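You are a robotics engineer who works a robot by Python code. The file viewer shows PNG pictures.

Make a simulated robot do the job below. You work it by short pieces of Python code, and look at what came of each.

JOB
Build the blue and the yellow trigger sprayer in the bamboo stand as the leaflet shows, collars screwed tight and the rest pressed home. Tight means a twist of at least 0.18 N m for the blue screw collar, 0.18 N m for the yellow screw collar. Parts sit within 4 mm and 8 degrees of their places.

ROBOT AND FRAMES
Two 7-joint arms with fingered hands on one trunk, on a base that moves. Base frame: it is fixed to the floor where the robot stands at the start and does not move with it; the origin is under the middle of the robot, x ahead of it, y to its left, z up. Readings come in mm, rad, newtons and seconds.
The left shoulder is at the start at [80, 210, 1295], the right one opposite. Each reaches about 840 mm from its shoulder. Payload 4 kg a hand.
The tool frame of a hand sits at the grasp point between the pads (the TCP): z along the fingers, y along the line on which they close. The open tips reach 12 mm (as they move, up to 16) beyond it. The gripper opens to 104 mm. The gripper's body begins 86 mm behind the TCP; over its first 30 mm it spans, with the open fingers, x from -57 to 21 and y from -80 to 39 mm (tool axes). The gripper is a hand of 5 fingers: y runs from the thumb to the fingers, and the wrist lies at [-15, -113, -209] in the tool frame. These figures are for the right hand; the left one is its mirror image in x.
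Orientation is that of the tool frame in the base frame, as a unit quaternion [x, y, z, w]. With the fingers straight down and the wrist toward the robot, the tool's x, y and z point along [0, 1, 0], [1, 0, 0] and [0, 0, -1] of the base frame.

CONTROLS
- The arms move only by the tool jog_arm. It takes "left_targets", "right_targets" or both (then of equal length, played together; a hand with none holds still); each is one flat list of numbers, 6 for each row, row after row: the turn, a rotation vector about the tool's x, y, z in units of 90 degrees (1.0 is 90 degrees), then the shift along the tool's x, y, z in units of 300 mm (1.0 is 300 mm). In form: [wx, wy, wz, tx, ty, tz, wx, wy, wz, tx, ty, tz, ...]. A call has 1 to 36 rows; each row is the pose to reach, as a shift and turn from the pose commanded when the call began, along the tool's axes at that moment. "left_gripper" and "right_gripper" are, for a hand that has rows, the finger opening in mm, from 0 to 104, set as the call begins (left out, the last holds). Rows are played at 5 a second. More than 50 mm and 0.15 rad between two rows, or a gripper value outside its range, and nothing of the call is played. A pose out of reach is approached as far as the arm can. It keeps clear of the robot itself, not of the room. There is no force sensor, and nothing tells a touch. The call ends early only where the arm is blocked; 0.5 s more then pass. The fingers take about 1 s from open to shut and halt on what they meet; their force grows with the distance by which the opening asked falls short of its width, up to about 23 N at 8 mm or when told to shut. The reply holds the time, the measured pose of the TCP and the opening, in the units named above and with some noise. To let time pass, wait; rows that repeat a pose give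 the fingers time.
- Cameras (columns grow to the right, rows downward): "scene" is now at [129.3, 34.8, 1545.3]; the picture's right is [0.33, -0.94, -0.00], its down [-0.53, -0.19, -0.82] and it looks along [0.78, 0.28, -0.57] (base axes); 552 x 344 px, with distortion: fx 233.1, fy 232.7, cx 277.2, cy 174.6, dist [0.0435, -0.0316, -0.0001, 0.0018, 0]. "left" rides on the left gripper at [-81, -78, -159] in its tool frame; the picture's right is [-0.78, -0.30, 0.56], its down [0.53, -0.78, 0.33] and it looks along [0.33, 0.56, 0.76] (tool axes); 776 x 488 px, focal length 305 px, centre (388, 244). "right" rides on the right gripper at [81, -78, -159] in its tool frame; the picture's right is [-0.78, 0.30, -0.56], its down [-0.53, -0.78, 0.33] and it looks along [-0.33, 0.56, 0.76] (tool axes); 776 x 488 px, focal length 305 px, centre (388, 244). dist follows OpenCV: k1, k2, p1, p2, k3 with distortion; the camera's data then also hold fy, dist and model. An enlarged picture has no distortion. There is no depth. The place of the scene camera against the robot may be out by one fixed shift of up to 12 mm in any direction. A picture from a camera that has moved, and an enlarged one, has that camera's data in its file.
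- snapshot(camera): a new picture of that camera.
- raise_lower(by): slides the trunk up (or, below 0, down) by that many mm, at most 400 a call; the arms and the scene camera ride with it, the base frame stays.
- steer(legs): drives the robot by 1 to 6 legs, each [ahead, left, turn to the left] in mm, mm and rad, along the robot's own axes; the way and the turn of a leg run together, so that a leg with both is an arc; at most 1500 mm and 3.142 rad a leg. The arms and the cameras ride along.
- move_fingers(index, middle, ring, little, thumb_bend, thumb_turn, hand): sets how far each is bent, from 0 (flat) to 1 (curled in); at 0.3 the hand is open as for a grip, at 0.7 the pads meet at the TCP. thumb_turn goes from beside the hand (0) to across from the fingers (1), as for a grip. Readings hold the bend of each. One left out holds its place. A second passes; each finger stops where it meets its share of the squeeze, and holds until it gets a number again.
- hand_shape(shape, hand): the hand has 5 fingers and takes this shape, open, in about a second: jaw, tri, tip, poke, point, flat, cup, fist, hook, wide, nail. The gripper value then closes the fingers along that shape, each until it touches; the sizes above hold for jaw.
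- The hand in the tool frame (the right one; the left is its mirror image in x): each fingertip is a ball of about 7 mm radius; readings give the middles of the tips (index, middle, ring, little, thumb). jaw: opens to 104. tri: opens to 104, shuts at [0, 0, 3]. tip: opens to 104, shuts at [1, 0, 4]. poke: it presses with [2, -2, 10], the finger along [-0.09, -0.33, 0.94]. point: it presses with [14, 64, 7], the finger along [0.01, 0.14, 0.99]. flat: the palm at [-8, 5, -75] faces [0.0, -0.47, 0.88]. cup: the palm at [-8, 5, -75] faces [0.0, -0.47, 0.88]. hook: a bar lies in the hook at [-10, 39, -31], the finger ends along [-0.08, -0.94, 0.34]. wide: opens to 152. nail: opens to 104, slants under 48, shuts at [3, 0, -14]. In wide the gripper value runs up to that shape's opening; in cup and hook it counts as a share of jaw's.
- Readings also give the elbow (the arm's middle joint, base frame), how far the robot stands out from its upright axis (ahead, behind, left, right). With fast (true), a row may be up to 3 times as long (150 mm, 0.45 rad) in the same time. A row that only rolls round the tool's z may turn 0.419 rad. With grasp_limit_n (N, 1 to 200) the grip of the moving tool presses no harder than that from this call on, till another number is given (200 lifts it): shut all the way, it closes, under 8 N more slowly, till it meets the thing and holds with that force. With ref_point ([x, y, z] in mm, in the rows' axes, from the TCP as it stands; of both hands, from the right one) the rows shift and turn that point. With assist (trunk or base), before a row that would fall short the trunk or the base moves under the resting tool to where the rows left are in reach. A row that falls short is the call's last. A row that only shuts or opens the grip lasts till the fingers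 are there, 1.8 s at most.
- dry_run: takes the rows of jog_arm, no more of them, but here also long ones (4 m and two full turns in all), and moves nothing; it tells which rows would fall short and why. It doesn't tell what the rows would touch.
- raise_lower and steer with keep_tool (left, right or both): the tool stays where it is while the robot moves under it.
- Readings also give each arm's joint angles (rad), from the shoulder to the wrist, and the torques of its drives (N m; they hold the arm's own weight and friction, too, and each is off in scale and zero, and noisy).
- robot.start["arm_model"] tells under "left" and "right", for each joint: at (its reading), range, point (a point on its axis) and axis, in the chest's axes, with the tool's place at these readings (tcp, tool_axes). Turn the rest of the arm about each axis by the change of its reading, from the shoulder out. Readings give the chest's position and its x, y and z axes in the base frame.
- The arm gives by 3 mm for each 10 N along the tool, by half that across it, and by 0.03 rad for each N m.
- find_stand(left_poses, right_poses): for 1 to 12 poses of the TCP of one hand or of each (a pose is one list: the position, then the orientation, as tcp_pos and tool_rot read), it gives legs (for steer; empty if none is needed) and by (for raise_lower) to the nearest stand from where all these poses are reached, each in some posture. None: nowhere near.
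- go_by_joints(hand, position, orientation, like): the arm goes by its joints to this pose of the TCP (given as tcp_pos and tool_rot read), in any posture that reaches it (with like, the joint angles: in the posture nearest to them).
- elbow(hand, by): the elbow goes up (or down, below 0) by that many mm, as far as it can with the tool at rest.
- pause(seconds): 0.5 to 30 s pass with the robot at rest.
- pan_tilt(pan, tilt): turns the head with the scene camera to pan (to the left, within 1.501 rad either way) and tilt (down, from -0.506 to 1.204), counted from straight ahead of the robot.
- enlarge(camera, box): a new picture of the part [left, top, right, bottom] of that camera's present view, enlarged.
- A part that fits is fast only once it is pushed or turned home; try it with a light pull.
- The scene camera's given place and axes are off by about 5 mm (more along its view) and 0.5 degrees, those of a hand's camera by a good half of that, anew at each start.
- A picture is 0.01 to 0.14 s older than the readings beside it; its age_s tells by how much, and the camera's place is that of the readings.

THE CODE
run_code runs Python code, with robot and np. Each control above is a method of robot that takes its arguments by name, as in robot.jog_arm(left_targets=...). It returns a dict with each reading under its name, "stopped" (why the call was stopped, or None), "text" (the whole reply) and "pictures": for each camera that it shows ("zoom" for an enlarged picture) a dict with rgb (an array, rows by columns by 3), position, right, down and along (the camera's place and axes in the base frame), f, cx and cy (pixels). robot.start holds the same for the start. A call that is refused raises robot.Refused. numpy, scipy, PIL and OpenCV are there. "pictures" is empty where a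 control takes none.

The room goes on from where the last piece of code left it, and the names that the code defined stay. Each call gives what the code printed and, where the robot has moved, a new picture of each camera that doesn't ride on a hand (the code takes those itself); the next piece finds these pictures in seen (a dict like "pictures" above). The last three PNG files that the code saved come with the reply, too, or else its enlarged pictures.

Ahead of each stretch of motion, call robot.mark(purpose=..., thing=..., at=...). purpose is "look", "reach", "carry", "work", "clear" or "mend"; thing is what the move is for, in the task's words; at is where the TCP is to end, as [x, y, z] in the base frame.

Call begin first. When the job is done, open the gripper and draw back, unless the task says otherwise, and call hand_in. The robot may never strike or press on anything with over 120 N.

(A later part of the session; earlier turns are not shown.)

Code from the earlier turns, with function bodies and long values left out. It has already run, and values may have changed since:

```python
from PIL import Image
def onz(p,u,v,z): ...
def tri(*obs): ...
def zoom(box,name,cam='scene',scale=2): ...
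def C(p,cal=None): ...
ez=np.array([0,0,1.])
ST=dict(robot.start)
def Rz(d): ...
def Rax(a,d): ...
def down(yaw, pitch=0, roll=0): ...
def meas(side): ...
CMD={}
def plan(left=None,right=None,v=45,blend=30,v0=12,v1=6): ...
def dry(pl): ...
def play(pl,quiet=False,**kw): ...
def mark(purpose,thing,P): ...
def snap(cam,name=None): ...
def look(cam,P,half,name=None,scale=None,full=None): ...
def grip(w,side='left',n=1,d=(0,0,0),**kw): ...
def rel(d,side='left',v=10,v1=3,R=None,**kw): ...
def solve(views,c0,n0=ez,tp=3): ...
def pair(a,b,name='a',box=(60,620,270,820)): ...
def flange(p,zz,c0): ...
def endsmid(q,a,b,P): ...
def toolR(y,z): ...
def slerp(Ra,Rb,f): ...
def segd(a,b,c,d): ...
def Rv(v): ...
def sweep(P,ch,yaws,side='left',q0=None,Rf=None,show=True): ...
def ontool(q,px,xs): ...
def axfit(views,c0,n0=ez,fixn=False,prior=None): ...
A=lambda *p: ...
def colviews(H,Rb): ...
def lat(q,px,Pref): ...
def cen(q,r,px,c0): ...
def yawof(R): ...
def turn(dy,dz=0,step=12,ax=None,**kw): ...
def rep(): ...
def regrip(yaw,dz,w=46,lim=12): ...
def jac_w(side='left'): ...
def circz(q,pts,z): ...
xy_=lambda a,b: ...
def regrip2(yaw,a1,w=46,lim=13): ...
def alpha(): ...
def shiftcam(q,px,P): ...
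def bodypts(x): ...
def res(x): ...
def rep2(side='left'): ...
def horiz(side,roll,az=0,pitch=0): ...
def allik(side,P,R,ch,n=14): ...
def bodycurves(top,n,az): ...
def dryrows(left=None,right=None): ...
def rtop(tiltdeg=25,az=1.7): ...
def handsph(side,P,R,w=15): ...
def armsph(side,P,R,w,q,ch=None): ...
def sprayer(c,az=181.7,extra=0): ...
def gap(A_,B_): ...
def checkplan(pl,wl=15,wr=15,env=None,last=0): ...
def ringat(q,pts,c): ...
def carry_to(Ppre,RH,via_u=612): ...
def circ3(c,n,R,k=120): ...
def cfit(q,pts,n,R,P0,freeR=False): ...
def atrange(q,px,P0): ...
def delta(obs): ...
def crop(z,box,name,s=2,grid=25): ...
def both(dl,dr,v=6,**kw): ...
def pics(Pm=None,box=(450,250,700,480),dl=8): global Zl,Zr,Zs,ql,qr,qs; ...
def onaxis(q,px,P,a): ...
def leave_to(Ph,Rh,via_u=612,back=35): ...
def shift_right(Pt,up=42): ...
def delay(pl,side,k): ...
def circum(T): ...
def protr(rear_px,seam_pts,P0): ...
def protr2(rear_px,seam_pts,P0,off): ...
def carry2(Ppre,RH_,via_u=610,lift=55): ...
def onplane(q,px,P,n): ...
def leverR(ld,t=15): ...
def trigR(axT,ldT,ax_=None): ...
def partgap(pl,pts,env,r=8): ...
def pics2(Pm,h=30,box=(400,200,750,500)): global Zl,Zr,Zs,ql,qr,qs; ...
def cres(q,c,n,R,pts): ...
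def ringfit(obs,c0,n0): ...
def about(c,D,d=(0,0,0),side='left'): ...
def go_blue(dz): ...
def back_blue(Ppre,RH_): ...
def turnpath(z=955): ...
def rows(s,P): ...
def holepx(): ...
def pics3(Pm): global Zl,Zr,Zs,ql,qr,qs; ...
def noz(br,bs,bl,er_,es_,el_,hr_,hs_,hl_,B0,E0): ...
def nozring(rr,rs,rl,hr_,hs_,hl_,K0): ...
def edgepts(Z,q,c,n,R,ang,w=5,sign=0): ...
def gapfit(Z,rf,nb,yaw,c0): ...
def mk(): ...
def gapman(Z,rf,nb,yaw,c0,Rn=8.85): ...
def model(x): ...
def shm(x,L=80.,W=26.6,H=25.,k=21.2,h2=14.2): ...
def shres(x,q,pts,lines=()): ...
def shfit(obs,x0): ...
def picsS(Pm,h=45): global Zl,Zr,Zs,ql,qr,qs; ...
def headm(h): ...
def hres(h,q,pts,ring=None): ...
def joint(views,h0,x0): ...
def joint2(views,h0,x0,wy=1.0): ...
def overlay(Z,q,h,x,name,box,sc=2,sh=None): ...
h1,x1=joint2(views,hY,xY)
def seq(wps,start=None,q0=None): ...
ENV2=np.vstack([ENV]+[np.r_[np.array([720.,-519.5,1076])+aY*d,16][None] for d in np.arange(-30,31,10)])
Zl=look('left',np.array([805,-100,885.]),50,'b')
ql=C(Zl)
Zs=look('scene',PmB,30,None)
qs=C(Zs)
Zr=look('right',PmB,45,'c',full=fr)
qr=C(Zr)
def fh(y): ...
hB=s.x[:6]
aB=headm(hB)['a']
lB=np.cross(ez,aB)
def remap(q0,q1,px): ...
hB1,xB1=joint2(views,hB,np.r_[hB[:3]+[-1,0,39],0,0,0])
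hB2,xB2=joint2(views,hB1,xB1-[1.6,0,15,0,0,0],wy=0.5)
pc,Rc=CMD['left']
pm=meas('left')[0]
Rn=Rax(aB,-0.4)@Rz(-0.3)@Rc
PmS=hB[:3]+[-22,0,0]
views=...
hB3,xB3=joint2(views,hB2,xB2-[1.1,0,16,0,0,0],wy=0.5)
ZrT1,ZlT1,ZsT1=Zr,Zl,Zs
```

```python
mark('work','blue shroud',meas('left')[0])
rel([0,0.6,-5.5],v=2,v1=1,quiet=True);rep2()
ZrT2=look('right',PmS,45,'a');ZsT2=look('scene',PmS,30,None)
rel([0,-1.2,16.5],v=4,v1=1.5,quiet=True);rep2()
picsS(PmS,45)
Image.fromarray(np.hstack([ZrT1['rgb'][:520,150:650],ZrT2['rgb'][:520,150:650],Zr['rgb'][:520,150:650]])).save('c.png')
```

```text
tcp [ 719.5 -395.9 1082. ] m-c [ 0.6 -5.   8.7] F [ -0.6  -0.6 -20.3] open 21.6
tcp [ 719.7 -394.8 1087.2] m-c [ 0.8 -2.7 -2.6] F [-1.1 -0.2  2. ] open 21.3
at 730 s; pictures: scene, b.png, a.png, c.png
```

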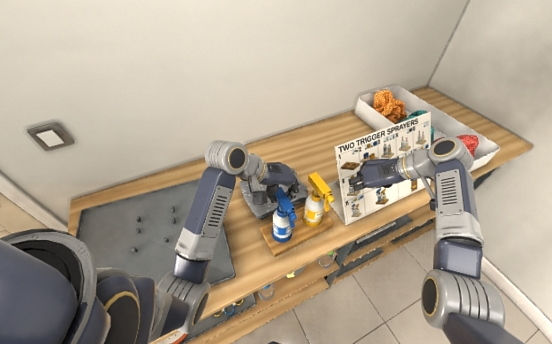

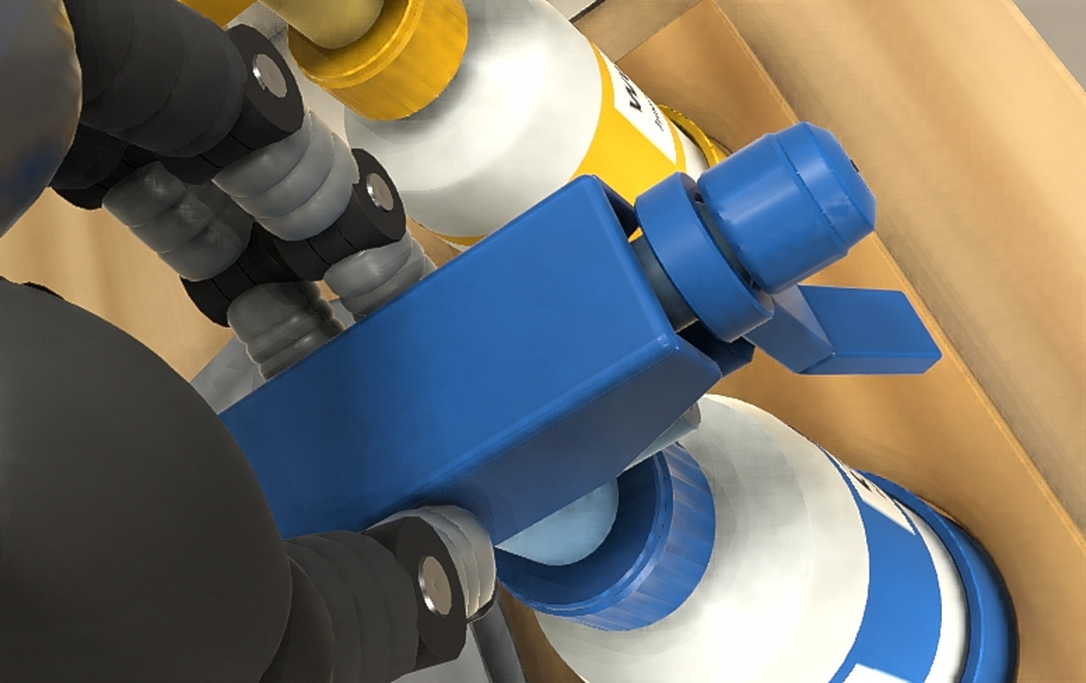

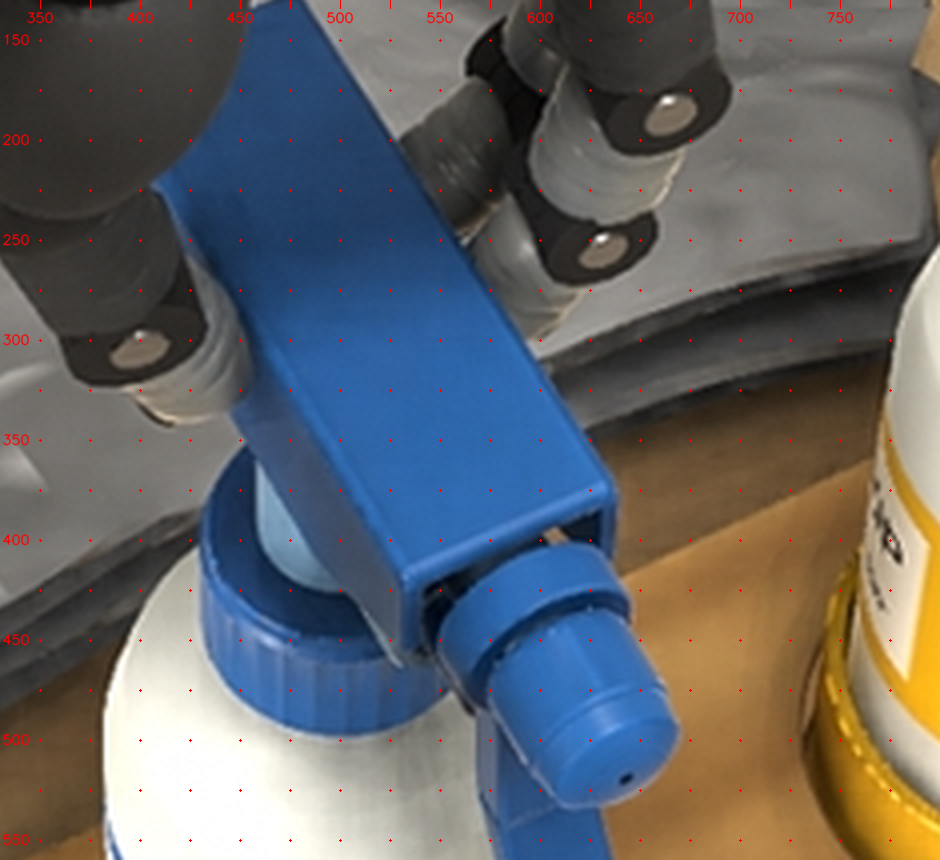

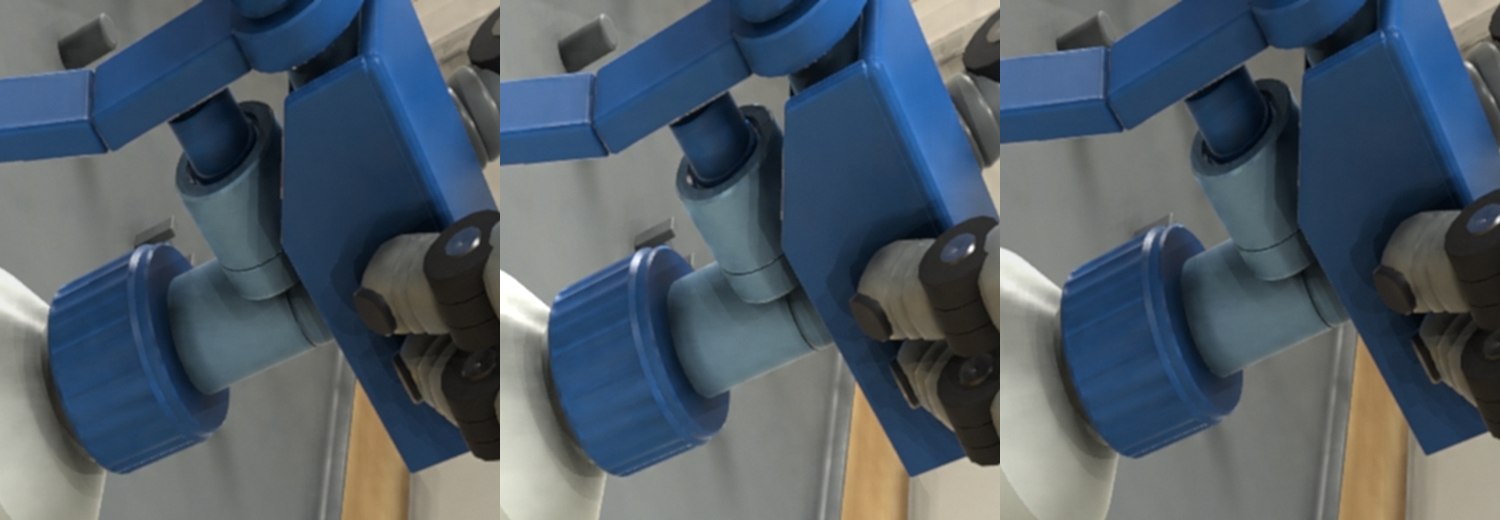

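```python
mark('work','blue shroud',meas('left')[0]-ez*4)
rel([0.3,0,-6],v=2.5,v1=1.5,quiet=True);rep2()
mark('clear','blue shroud',meas('left')[0]+ez*60)
grip(48,'left',grasp_limit_n=20,quiet=True);rep2()
picsS(PmS,45)
```

```text
tcp [ 721.5 -395.  1082.8] m-c [ 2.3 -2.8 -1. ] F [-0.7 -0.  -0.8] open 21.3
tcp [ 721.1 -396.2 1082.2] m-c [ 1.8 -4.1 -1.6] F [-0.7  0.3  0.8] open 47.7
at 733 s; pictures: scene, b.png, c.png, a.png
```

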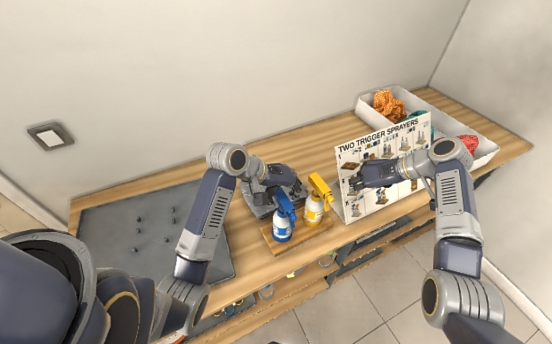

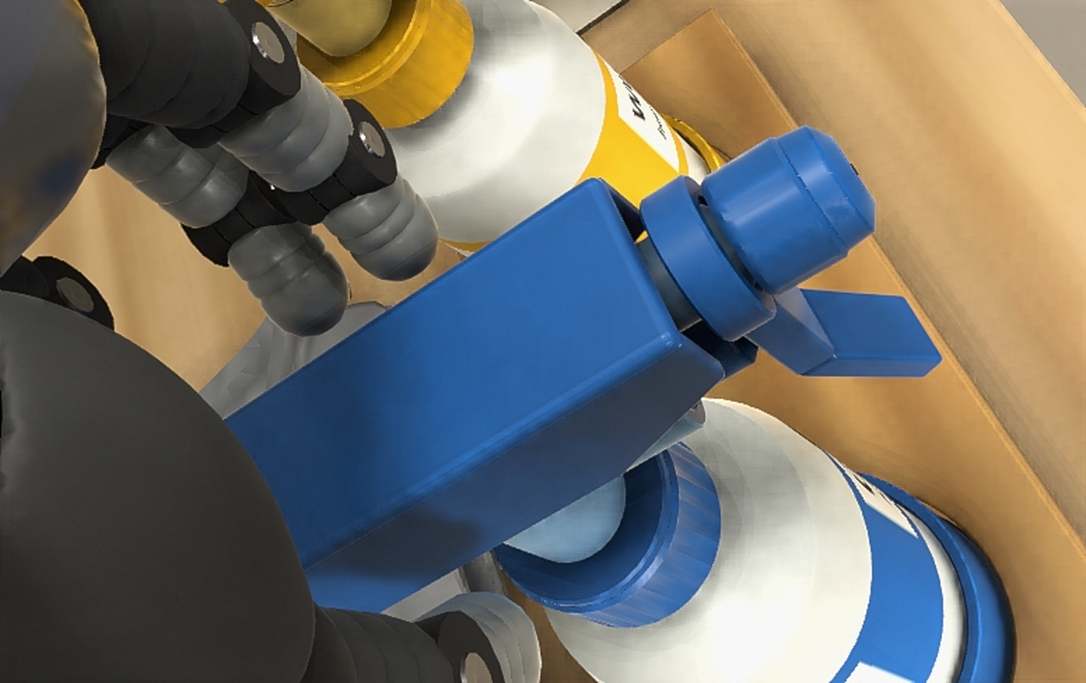

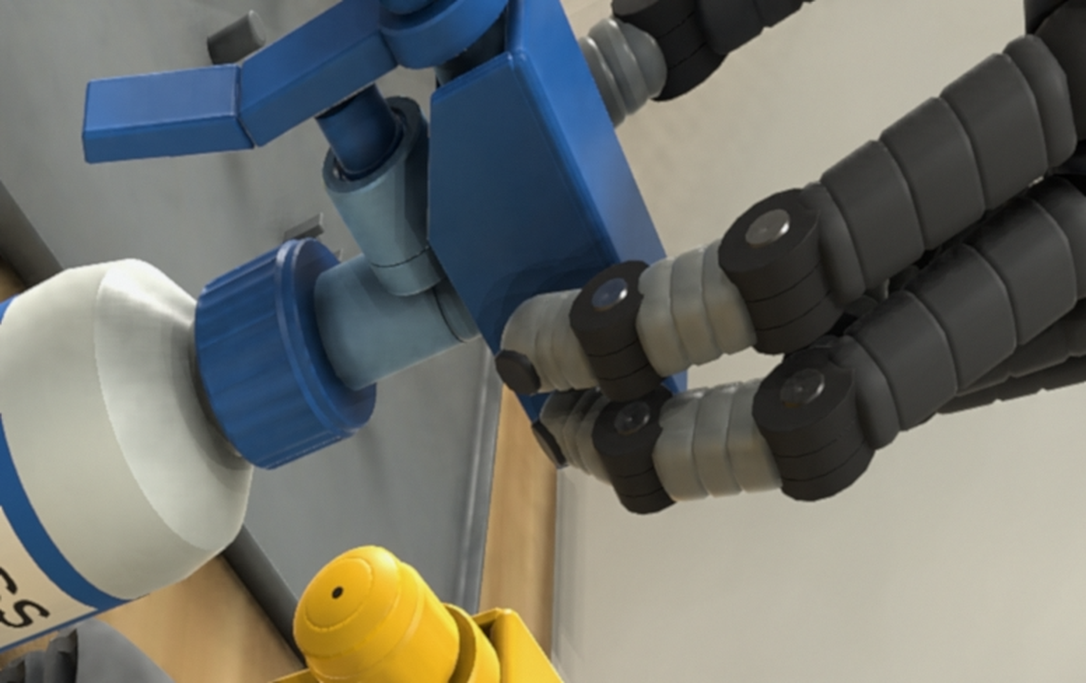

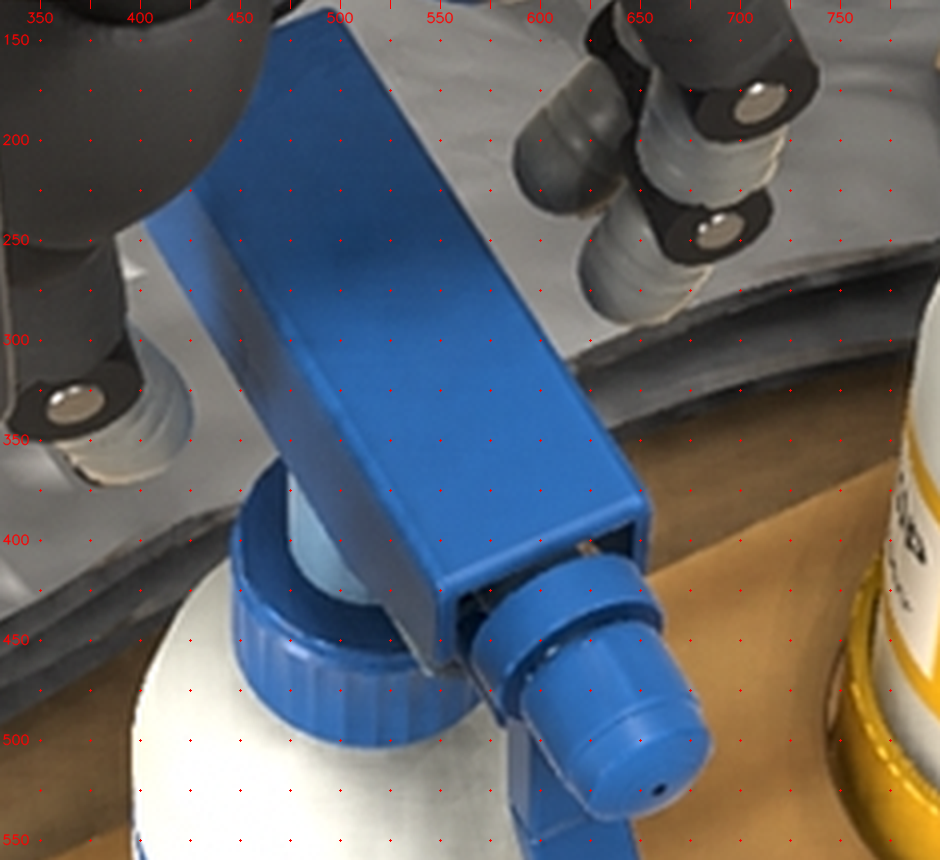

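```python
pc,Rc=CMD['left'];pr,Rr=CMD['right']
ENV3=np.vstack([ENV2]+[np.r_[np.array([716.5,-396.8,1076])+aB*d,16][None] for d in np.arange(-30,31,10)])
Pl=np.array([690,-270,1165.]);Pr=pr+[-75,-5,10]
pl=plan(left=[(pc+ez*65,Rc),(Pl,down(-75))],right=[(Pr,Rr)],v=35,v0=8,v1=6,blend=22)
checkplan(pl,48,38,ENV3);dry(pl)
qs_=np.array(ST['left_joint angles']);g=[]
for P,R in pl['left']:
    S,qs_,e=armsph('left',P,R,48,qs_);g.append(gap(S,ENV3)[0])
print(g)
assert min(g[2:])>=8
mark('clear','blue shroud',Pl)
play(pl)
Pm=np.array([715,-457,985.])
Zs=look('scene',Pm,130,'a');Zr=look('right',Pm,130,'c');Zl=look('left',Pm,130,'b')
```

```text
arm-arm (165, 5, 7) row 0 of 8
left-env (6, 1, 199) row 0 of 8
right-env (64, 5, 95) row 0 of 8
{'left': array([ 0.73,  0.37, -0.46,  2.27,  0.67, -1.99, -0.32]), 'right': array([ 0.16,  0.75, -0.07,  1.09,  0.83, -1.74, -2.01])}
8 rows; every row is in reach
left fingertips at the last pose, as now bent (base frame): [[728.0, -203.0, 1159.0], [744.0, -196.0, 1159.0], [744.0, -155.0, 1219.0], [753.0, -149.0, 1226.0], [711.0, -141.0, 1160.0]]
right fingertips at the last pose, as now bent (base frame): [[681.0, -535.0, 1061.0], [696.0, -539.0, 1069.0], [677.0, -568.0, 1130.0], [684.0, -571.0, 1140.0], [674.0, -588.0, 1066.0]]
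[6, 15, 36, 49, 59, 77, 93, 103]
t 735.6 left tcp [ 689.4 -273.7 1164.3] meas-cmd [-0.6 -3.7 -0.7] rot [ 0.    0.   -0.23] open 47.7 q [0.576, 0.34, -0.304, 2.276, 0.607, -2.016, -0.363] elb [ 564.  -71. 1106.] chest z 1397.9
t 735.6 right tcp [ 591.9 -654.8 1068.4] meas-cmd [-1.1  0.2  0.4] rot [0.28 0.11 0.1 ] open 35.8 q [0.166, 0.744, -0.073, 1.112, 0.831, -1.752, -2.007] elb [ 298. -511. 1163.] chest z 1397.9
at 736 s; pictures: scene, a.png, c.png, b.png
```

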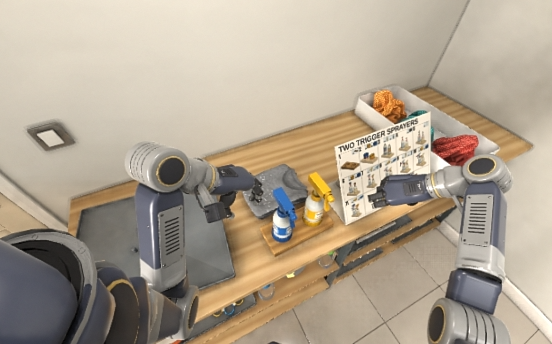

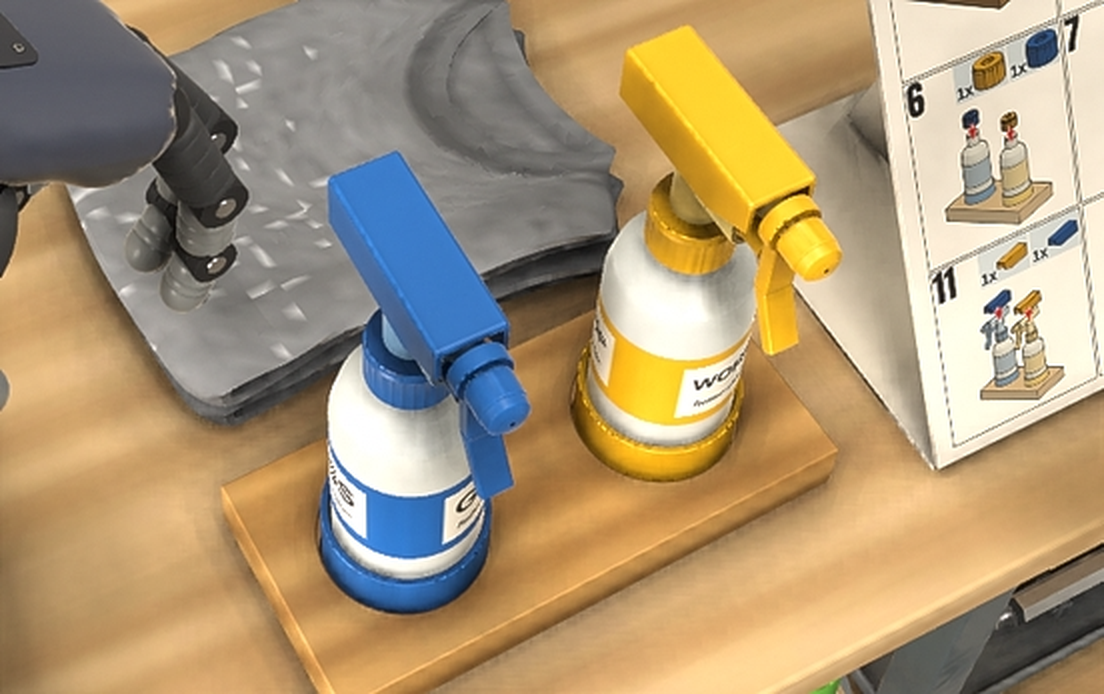

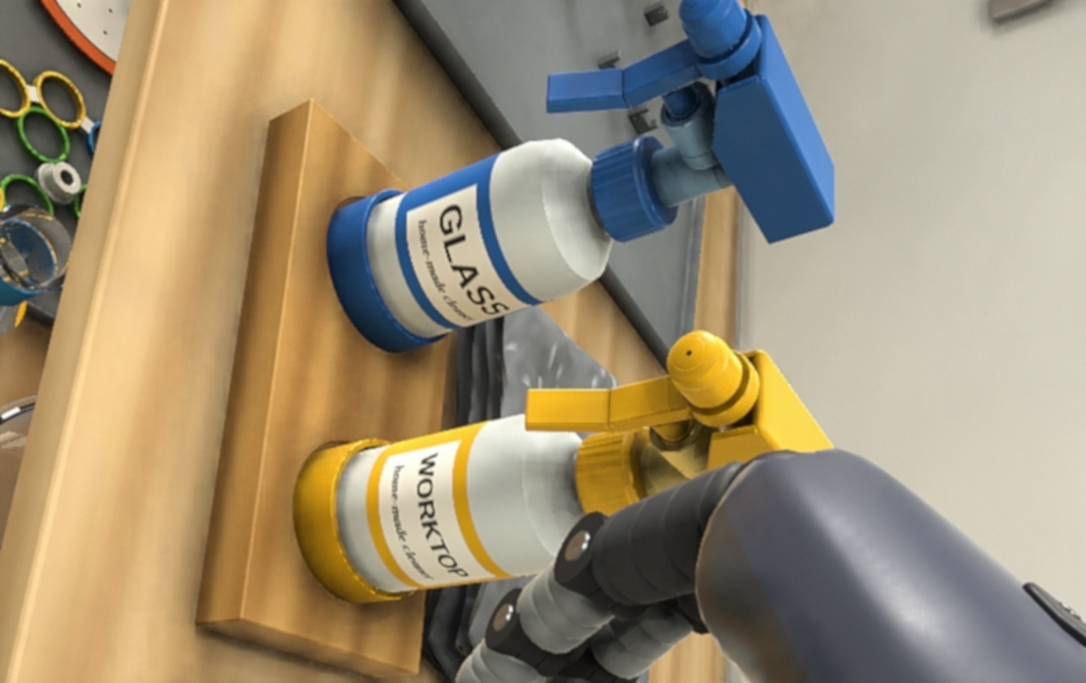

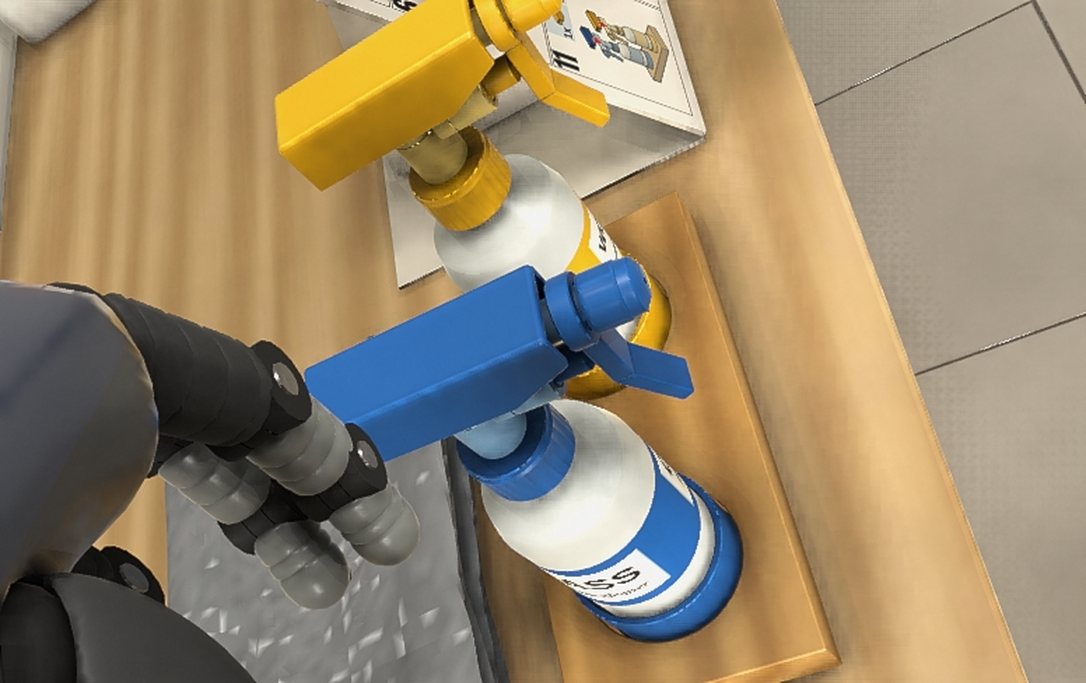

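```python
ZsF,ZrF,ZlF=Zs,Zr,Zl
Z1=zoom([328,108,440,228],'a','scene',2)
im=Image.fromarray(robot.start['pictures']['scene']['rgb']);im.resize((1104,688),Image.LANCZOS).save('b.png')
Z2=look('scene',np.array([712,-457,1075.]),55,'c');q2=C(Z2)
```

```text
at 736 s; pictures: a.png, b.png, c.png
```

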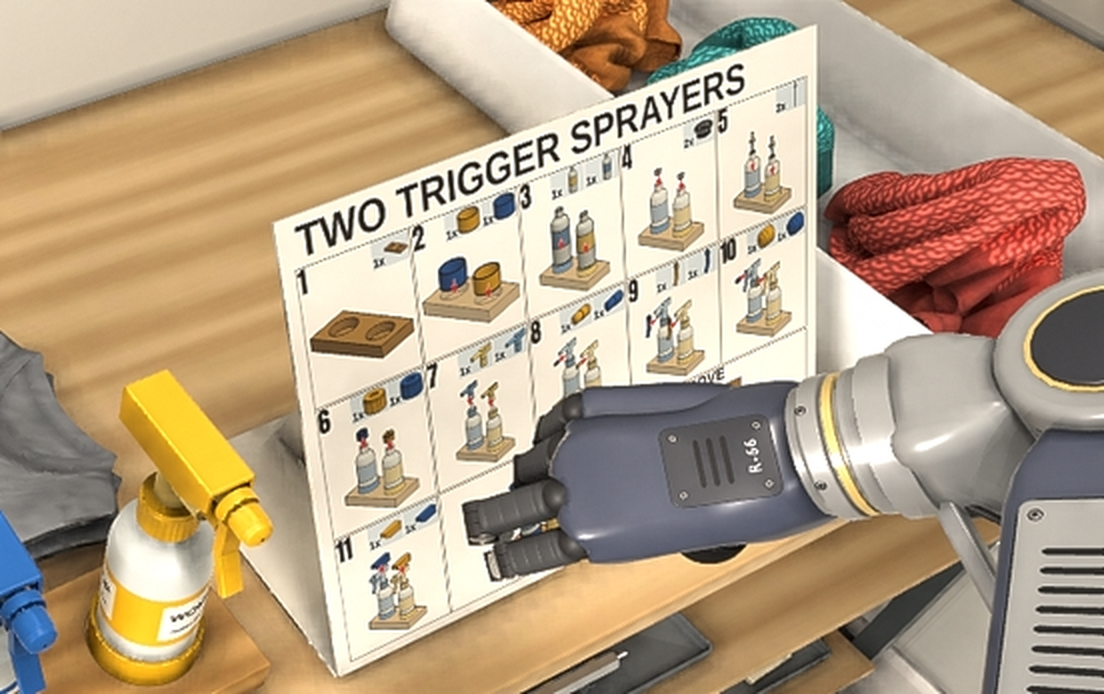

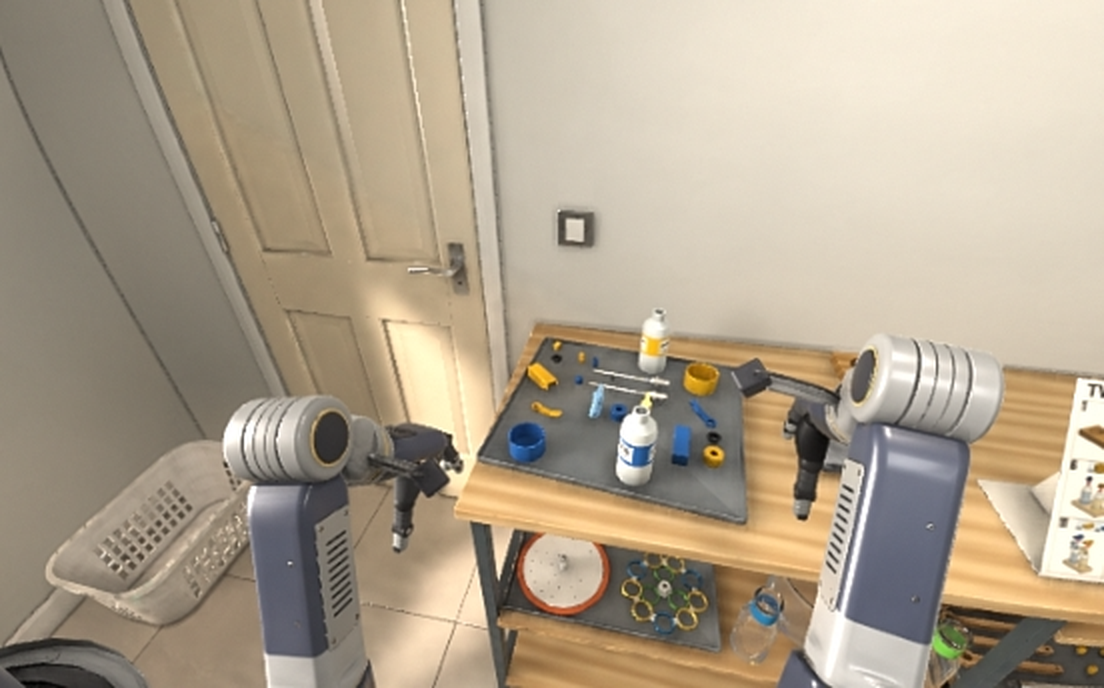

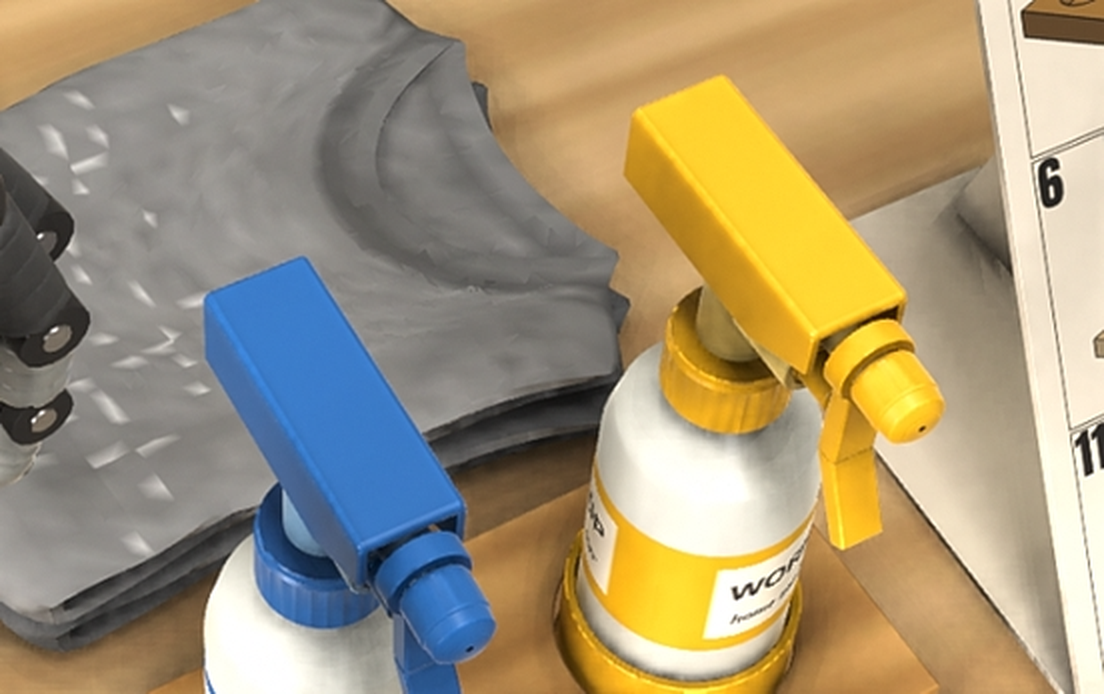

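```python
for nm,pts,x0 in (('blue',{'br':(204,296),'bl':(304,255),'fr':(359,549),'fl':(464,505),'frl':(360,587),'brb':(205,358)},xB3),('yellow',{'br':(634,110),'bl':(725,74),'fr':(812,335),'fl':(906,297),'frl':(808,372),'brb':(624,173)},x1)):
    P={k:onz(q2,*v,1088.) for k,v in pts.items() if k in('br','bl','fr','fl')}
    d=(P['br']+P['bl']-P['fr']-P['fl'])/2;print(nm,'centre',(sum(P.values())/4).round(1),'yaw',np.degrees(np.arctan2(d[1],d[0])).round(1),'len',np.linalg.norm(d).round(1))
    shfit([(q2,pts,[])],x0)
qF=C(ZsF)
for zt in (876,880):
    a,b,c_=onz(qF,838,451,zt),onz(qF,385,690,zt),onz(qF,222,487,zt);d=b-a;print('stand yaw',(np.degrees(np.arctan2(d[1],d[0]))-90).round(1),'centre',((a+c_)/2).round(1))
Z3=zoom([60,165,250,310],'a','scene',2)
fl_=snap('left');Image.fromarray(fl_['rgb']).save('b.png')
Z4=look('left',np.array([680,-397,1070.]),35,'c')
```

```text
blue centre [ 715.5 -396.5 1088. ] yaw 0.3 len 79.5
top centre [ 712.3 -394.7 1093.2] yaw,pitch,roll [ 0.1  1.1 -0. ] res 0.37
yellow centre [ 720.4 -519.5 1088. ] yaw 0.5 len 79.5
top centre [ 719.2 -518.5 1090. ] yaw,pitch,roll [0.4 0.6 0.3] res 0.72
stand yaw 2.3 centre [ 722.9 -459.8  876. ]
stand yaw 2.3 centre [ 721.1 -458.5  880. ]
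at 736 s; pictures: a.png, b.png, c.png
```

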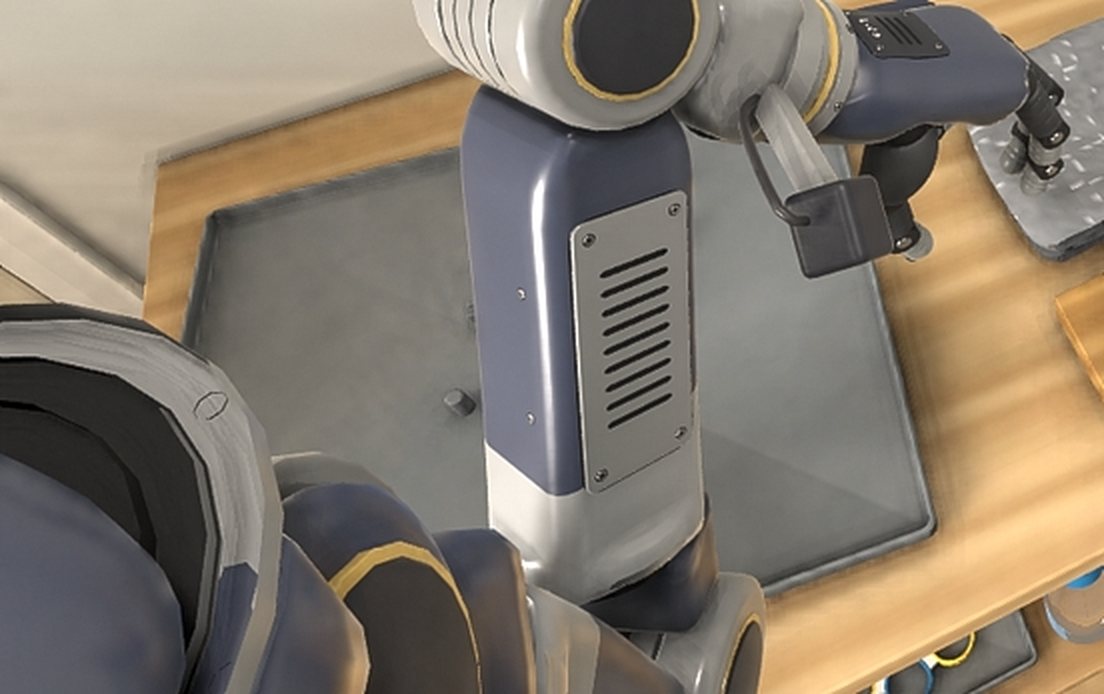

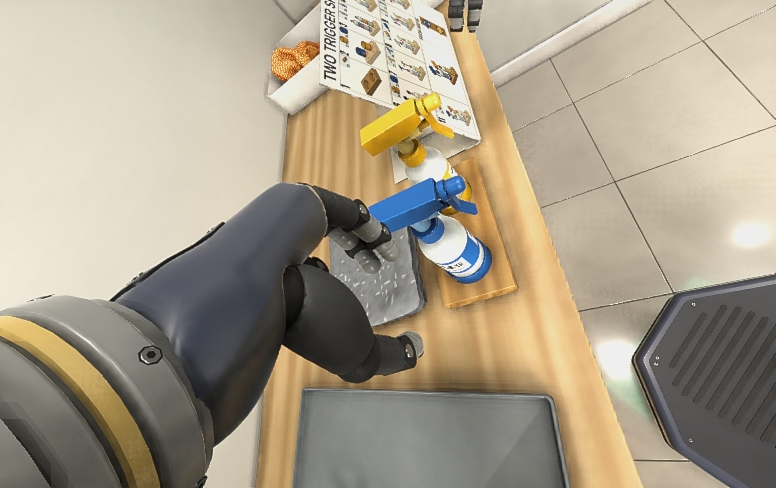

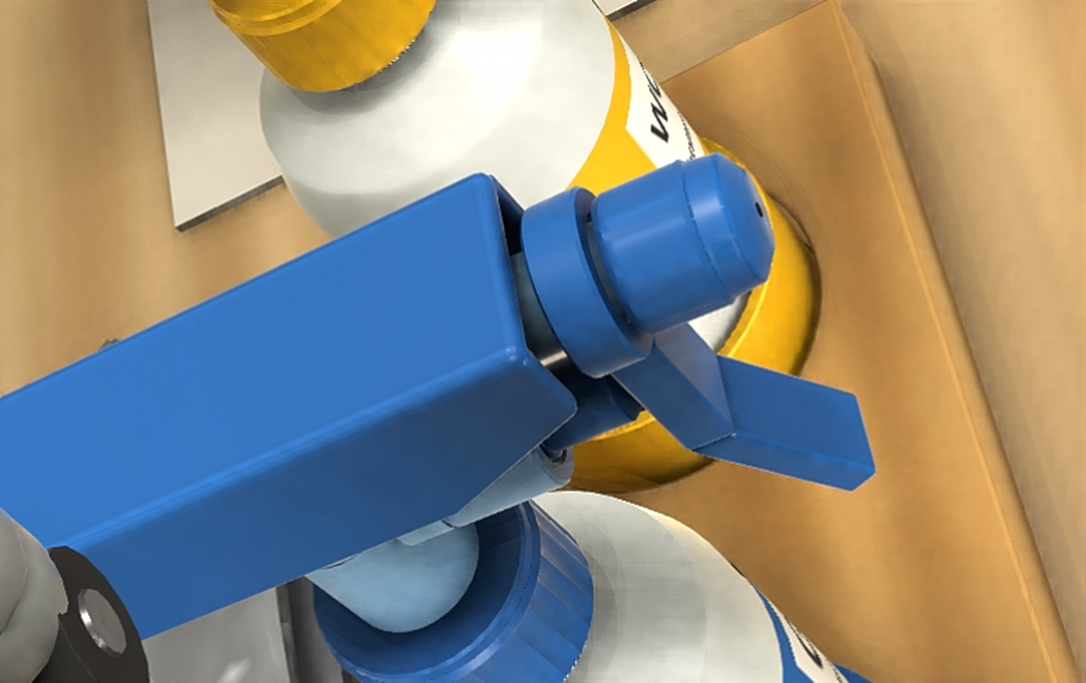

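```python
qL=C(ZlF)
yaw=lambda a,b:round(float(np.degrees(np.arctan2((b-a)[1],(b-a)[0]))),1)
A1,A2=onz(qL,677,192,878),onz(qL,828,650,878);print('stand',yaw(A1,A2)-90,A1.round(1),A2.round(1))
print('blue',yaw(onz(qL,531,264,1088),onz(qL,304,370,1088)),'yellow',yaw(onz(qL,474,33,1088),onz(qL,277,150,1088)))
qR=C(ZrF)
S1=tri([(qF,838,451),(qL,677,192)]) if False else None
look('right',np.array([715,-457,890.]),70,'a');look('scene',np.array([715,-457,890.]),75,'b');look('right',np.array([690,-457,1070.]),60,'c');None
```

```text
stand 2.0 [ 670.7 -583.9  878. ] [ 662.2 -342.   878. ]
blue -0.2 yellow -0.4
at 736 s; pictures: a.png, b.png, c.png
```

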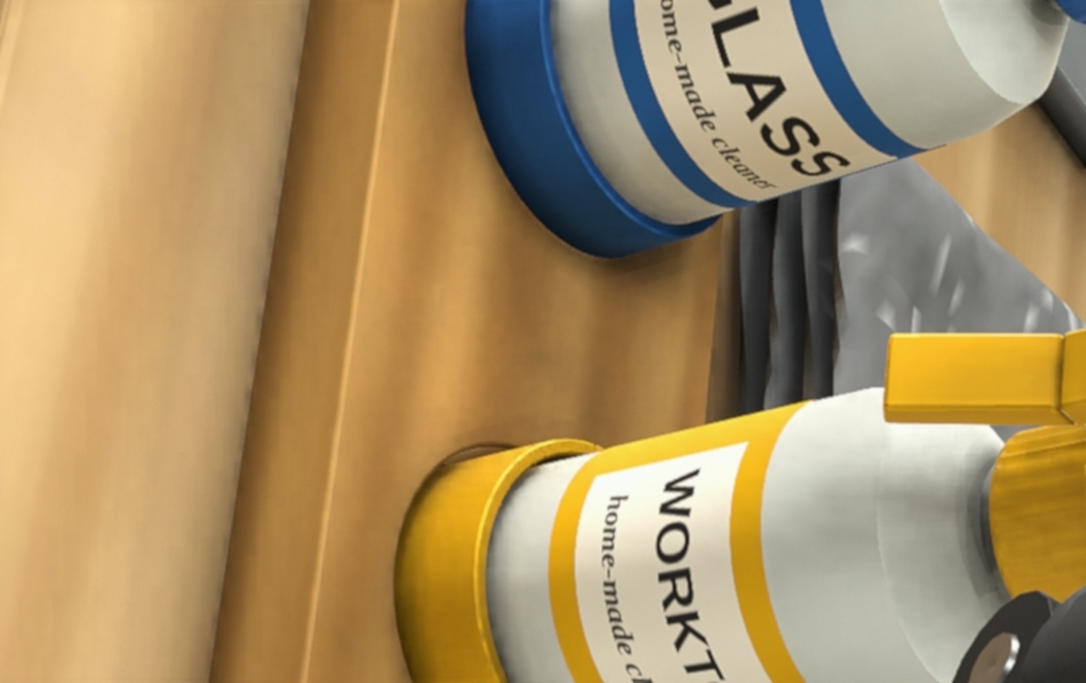

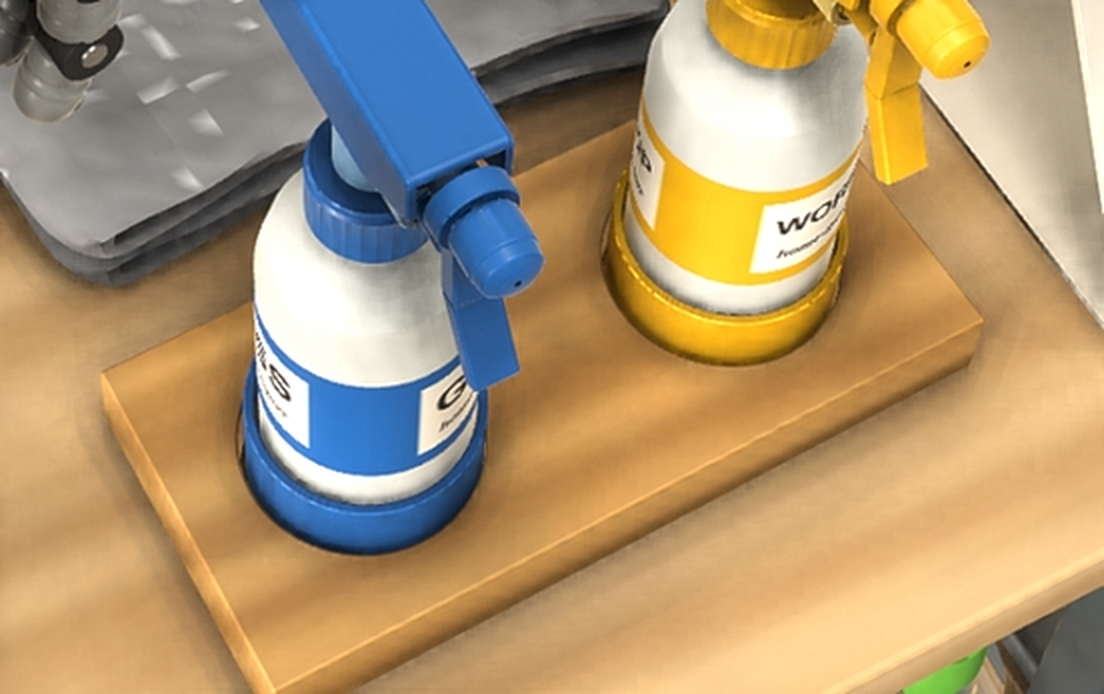

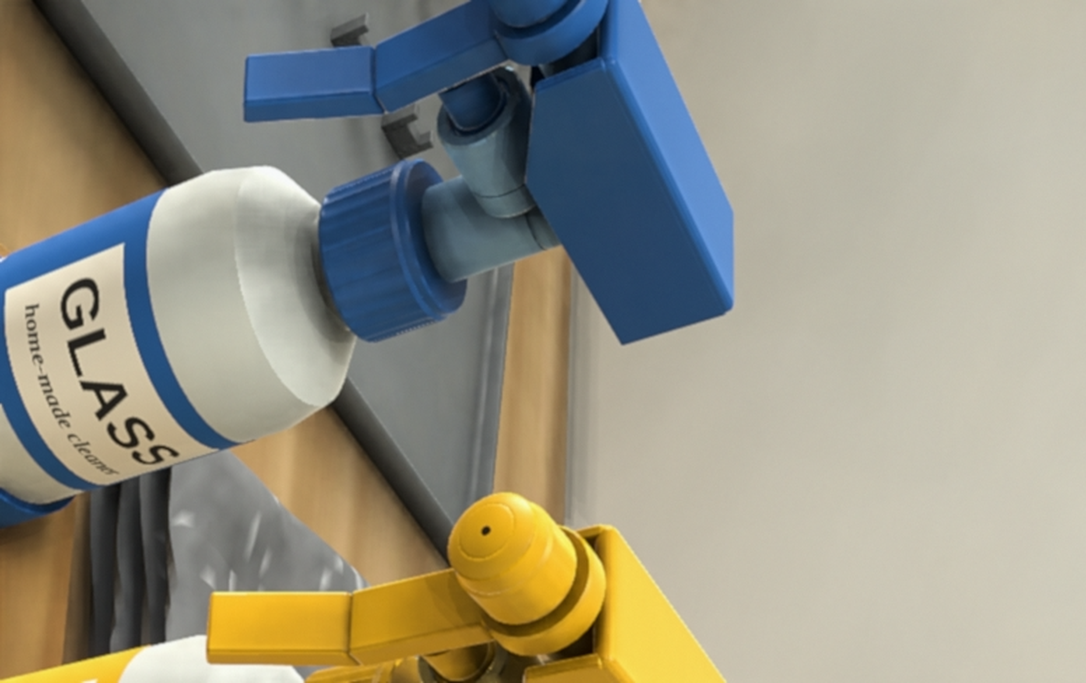

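Request:
hand_in()

```text
Handed in.
```

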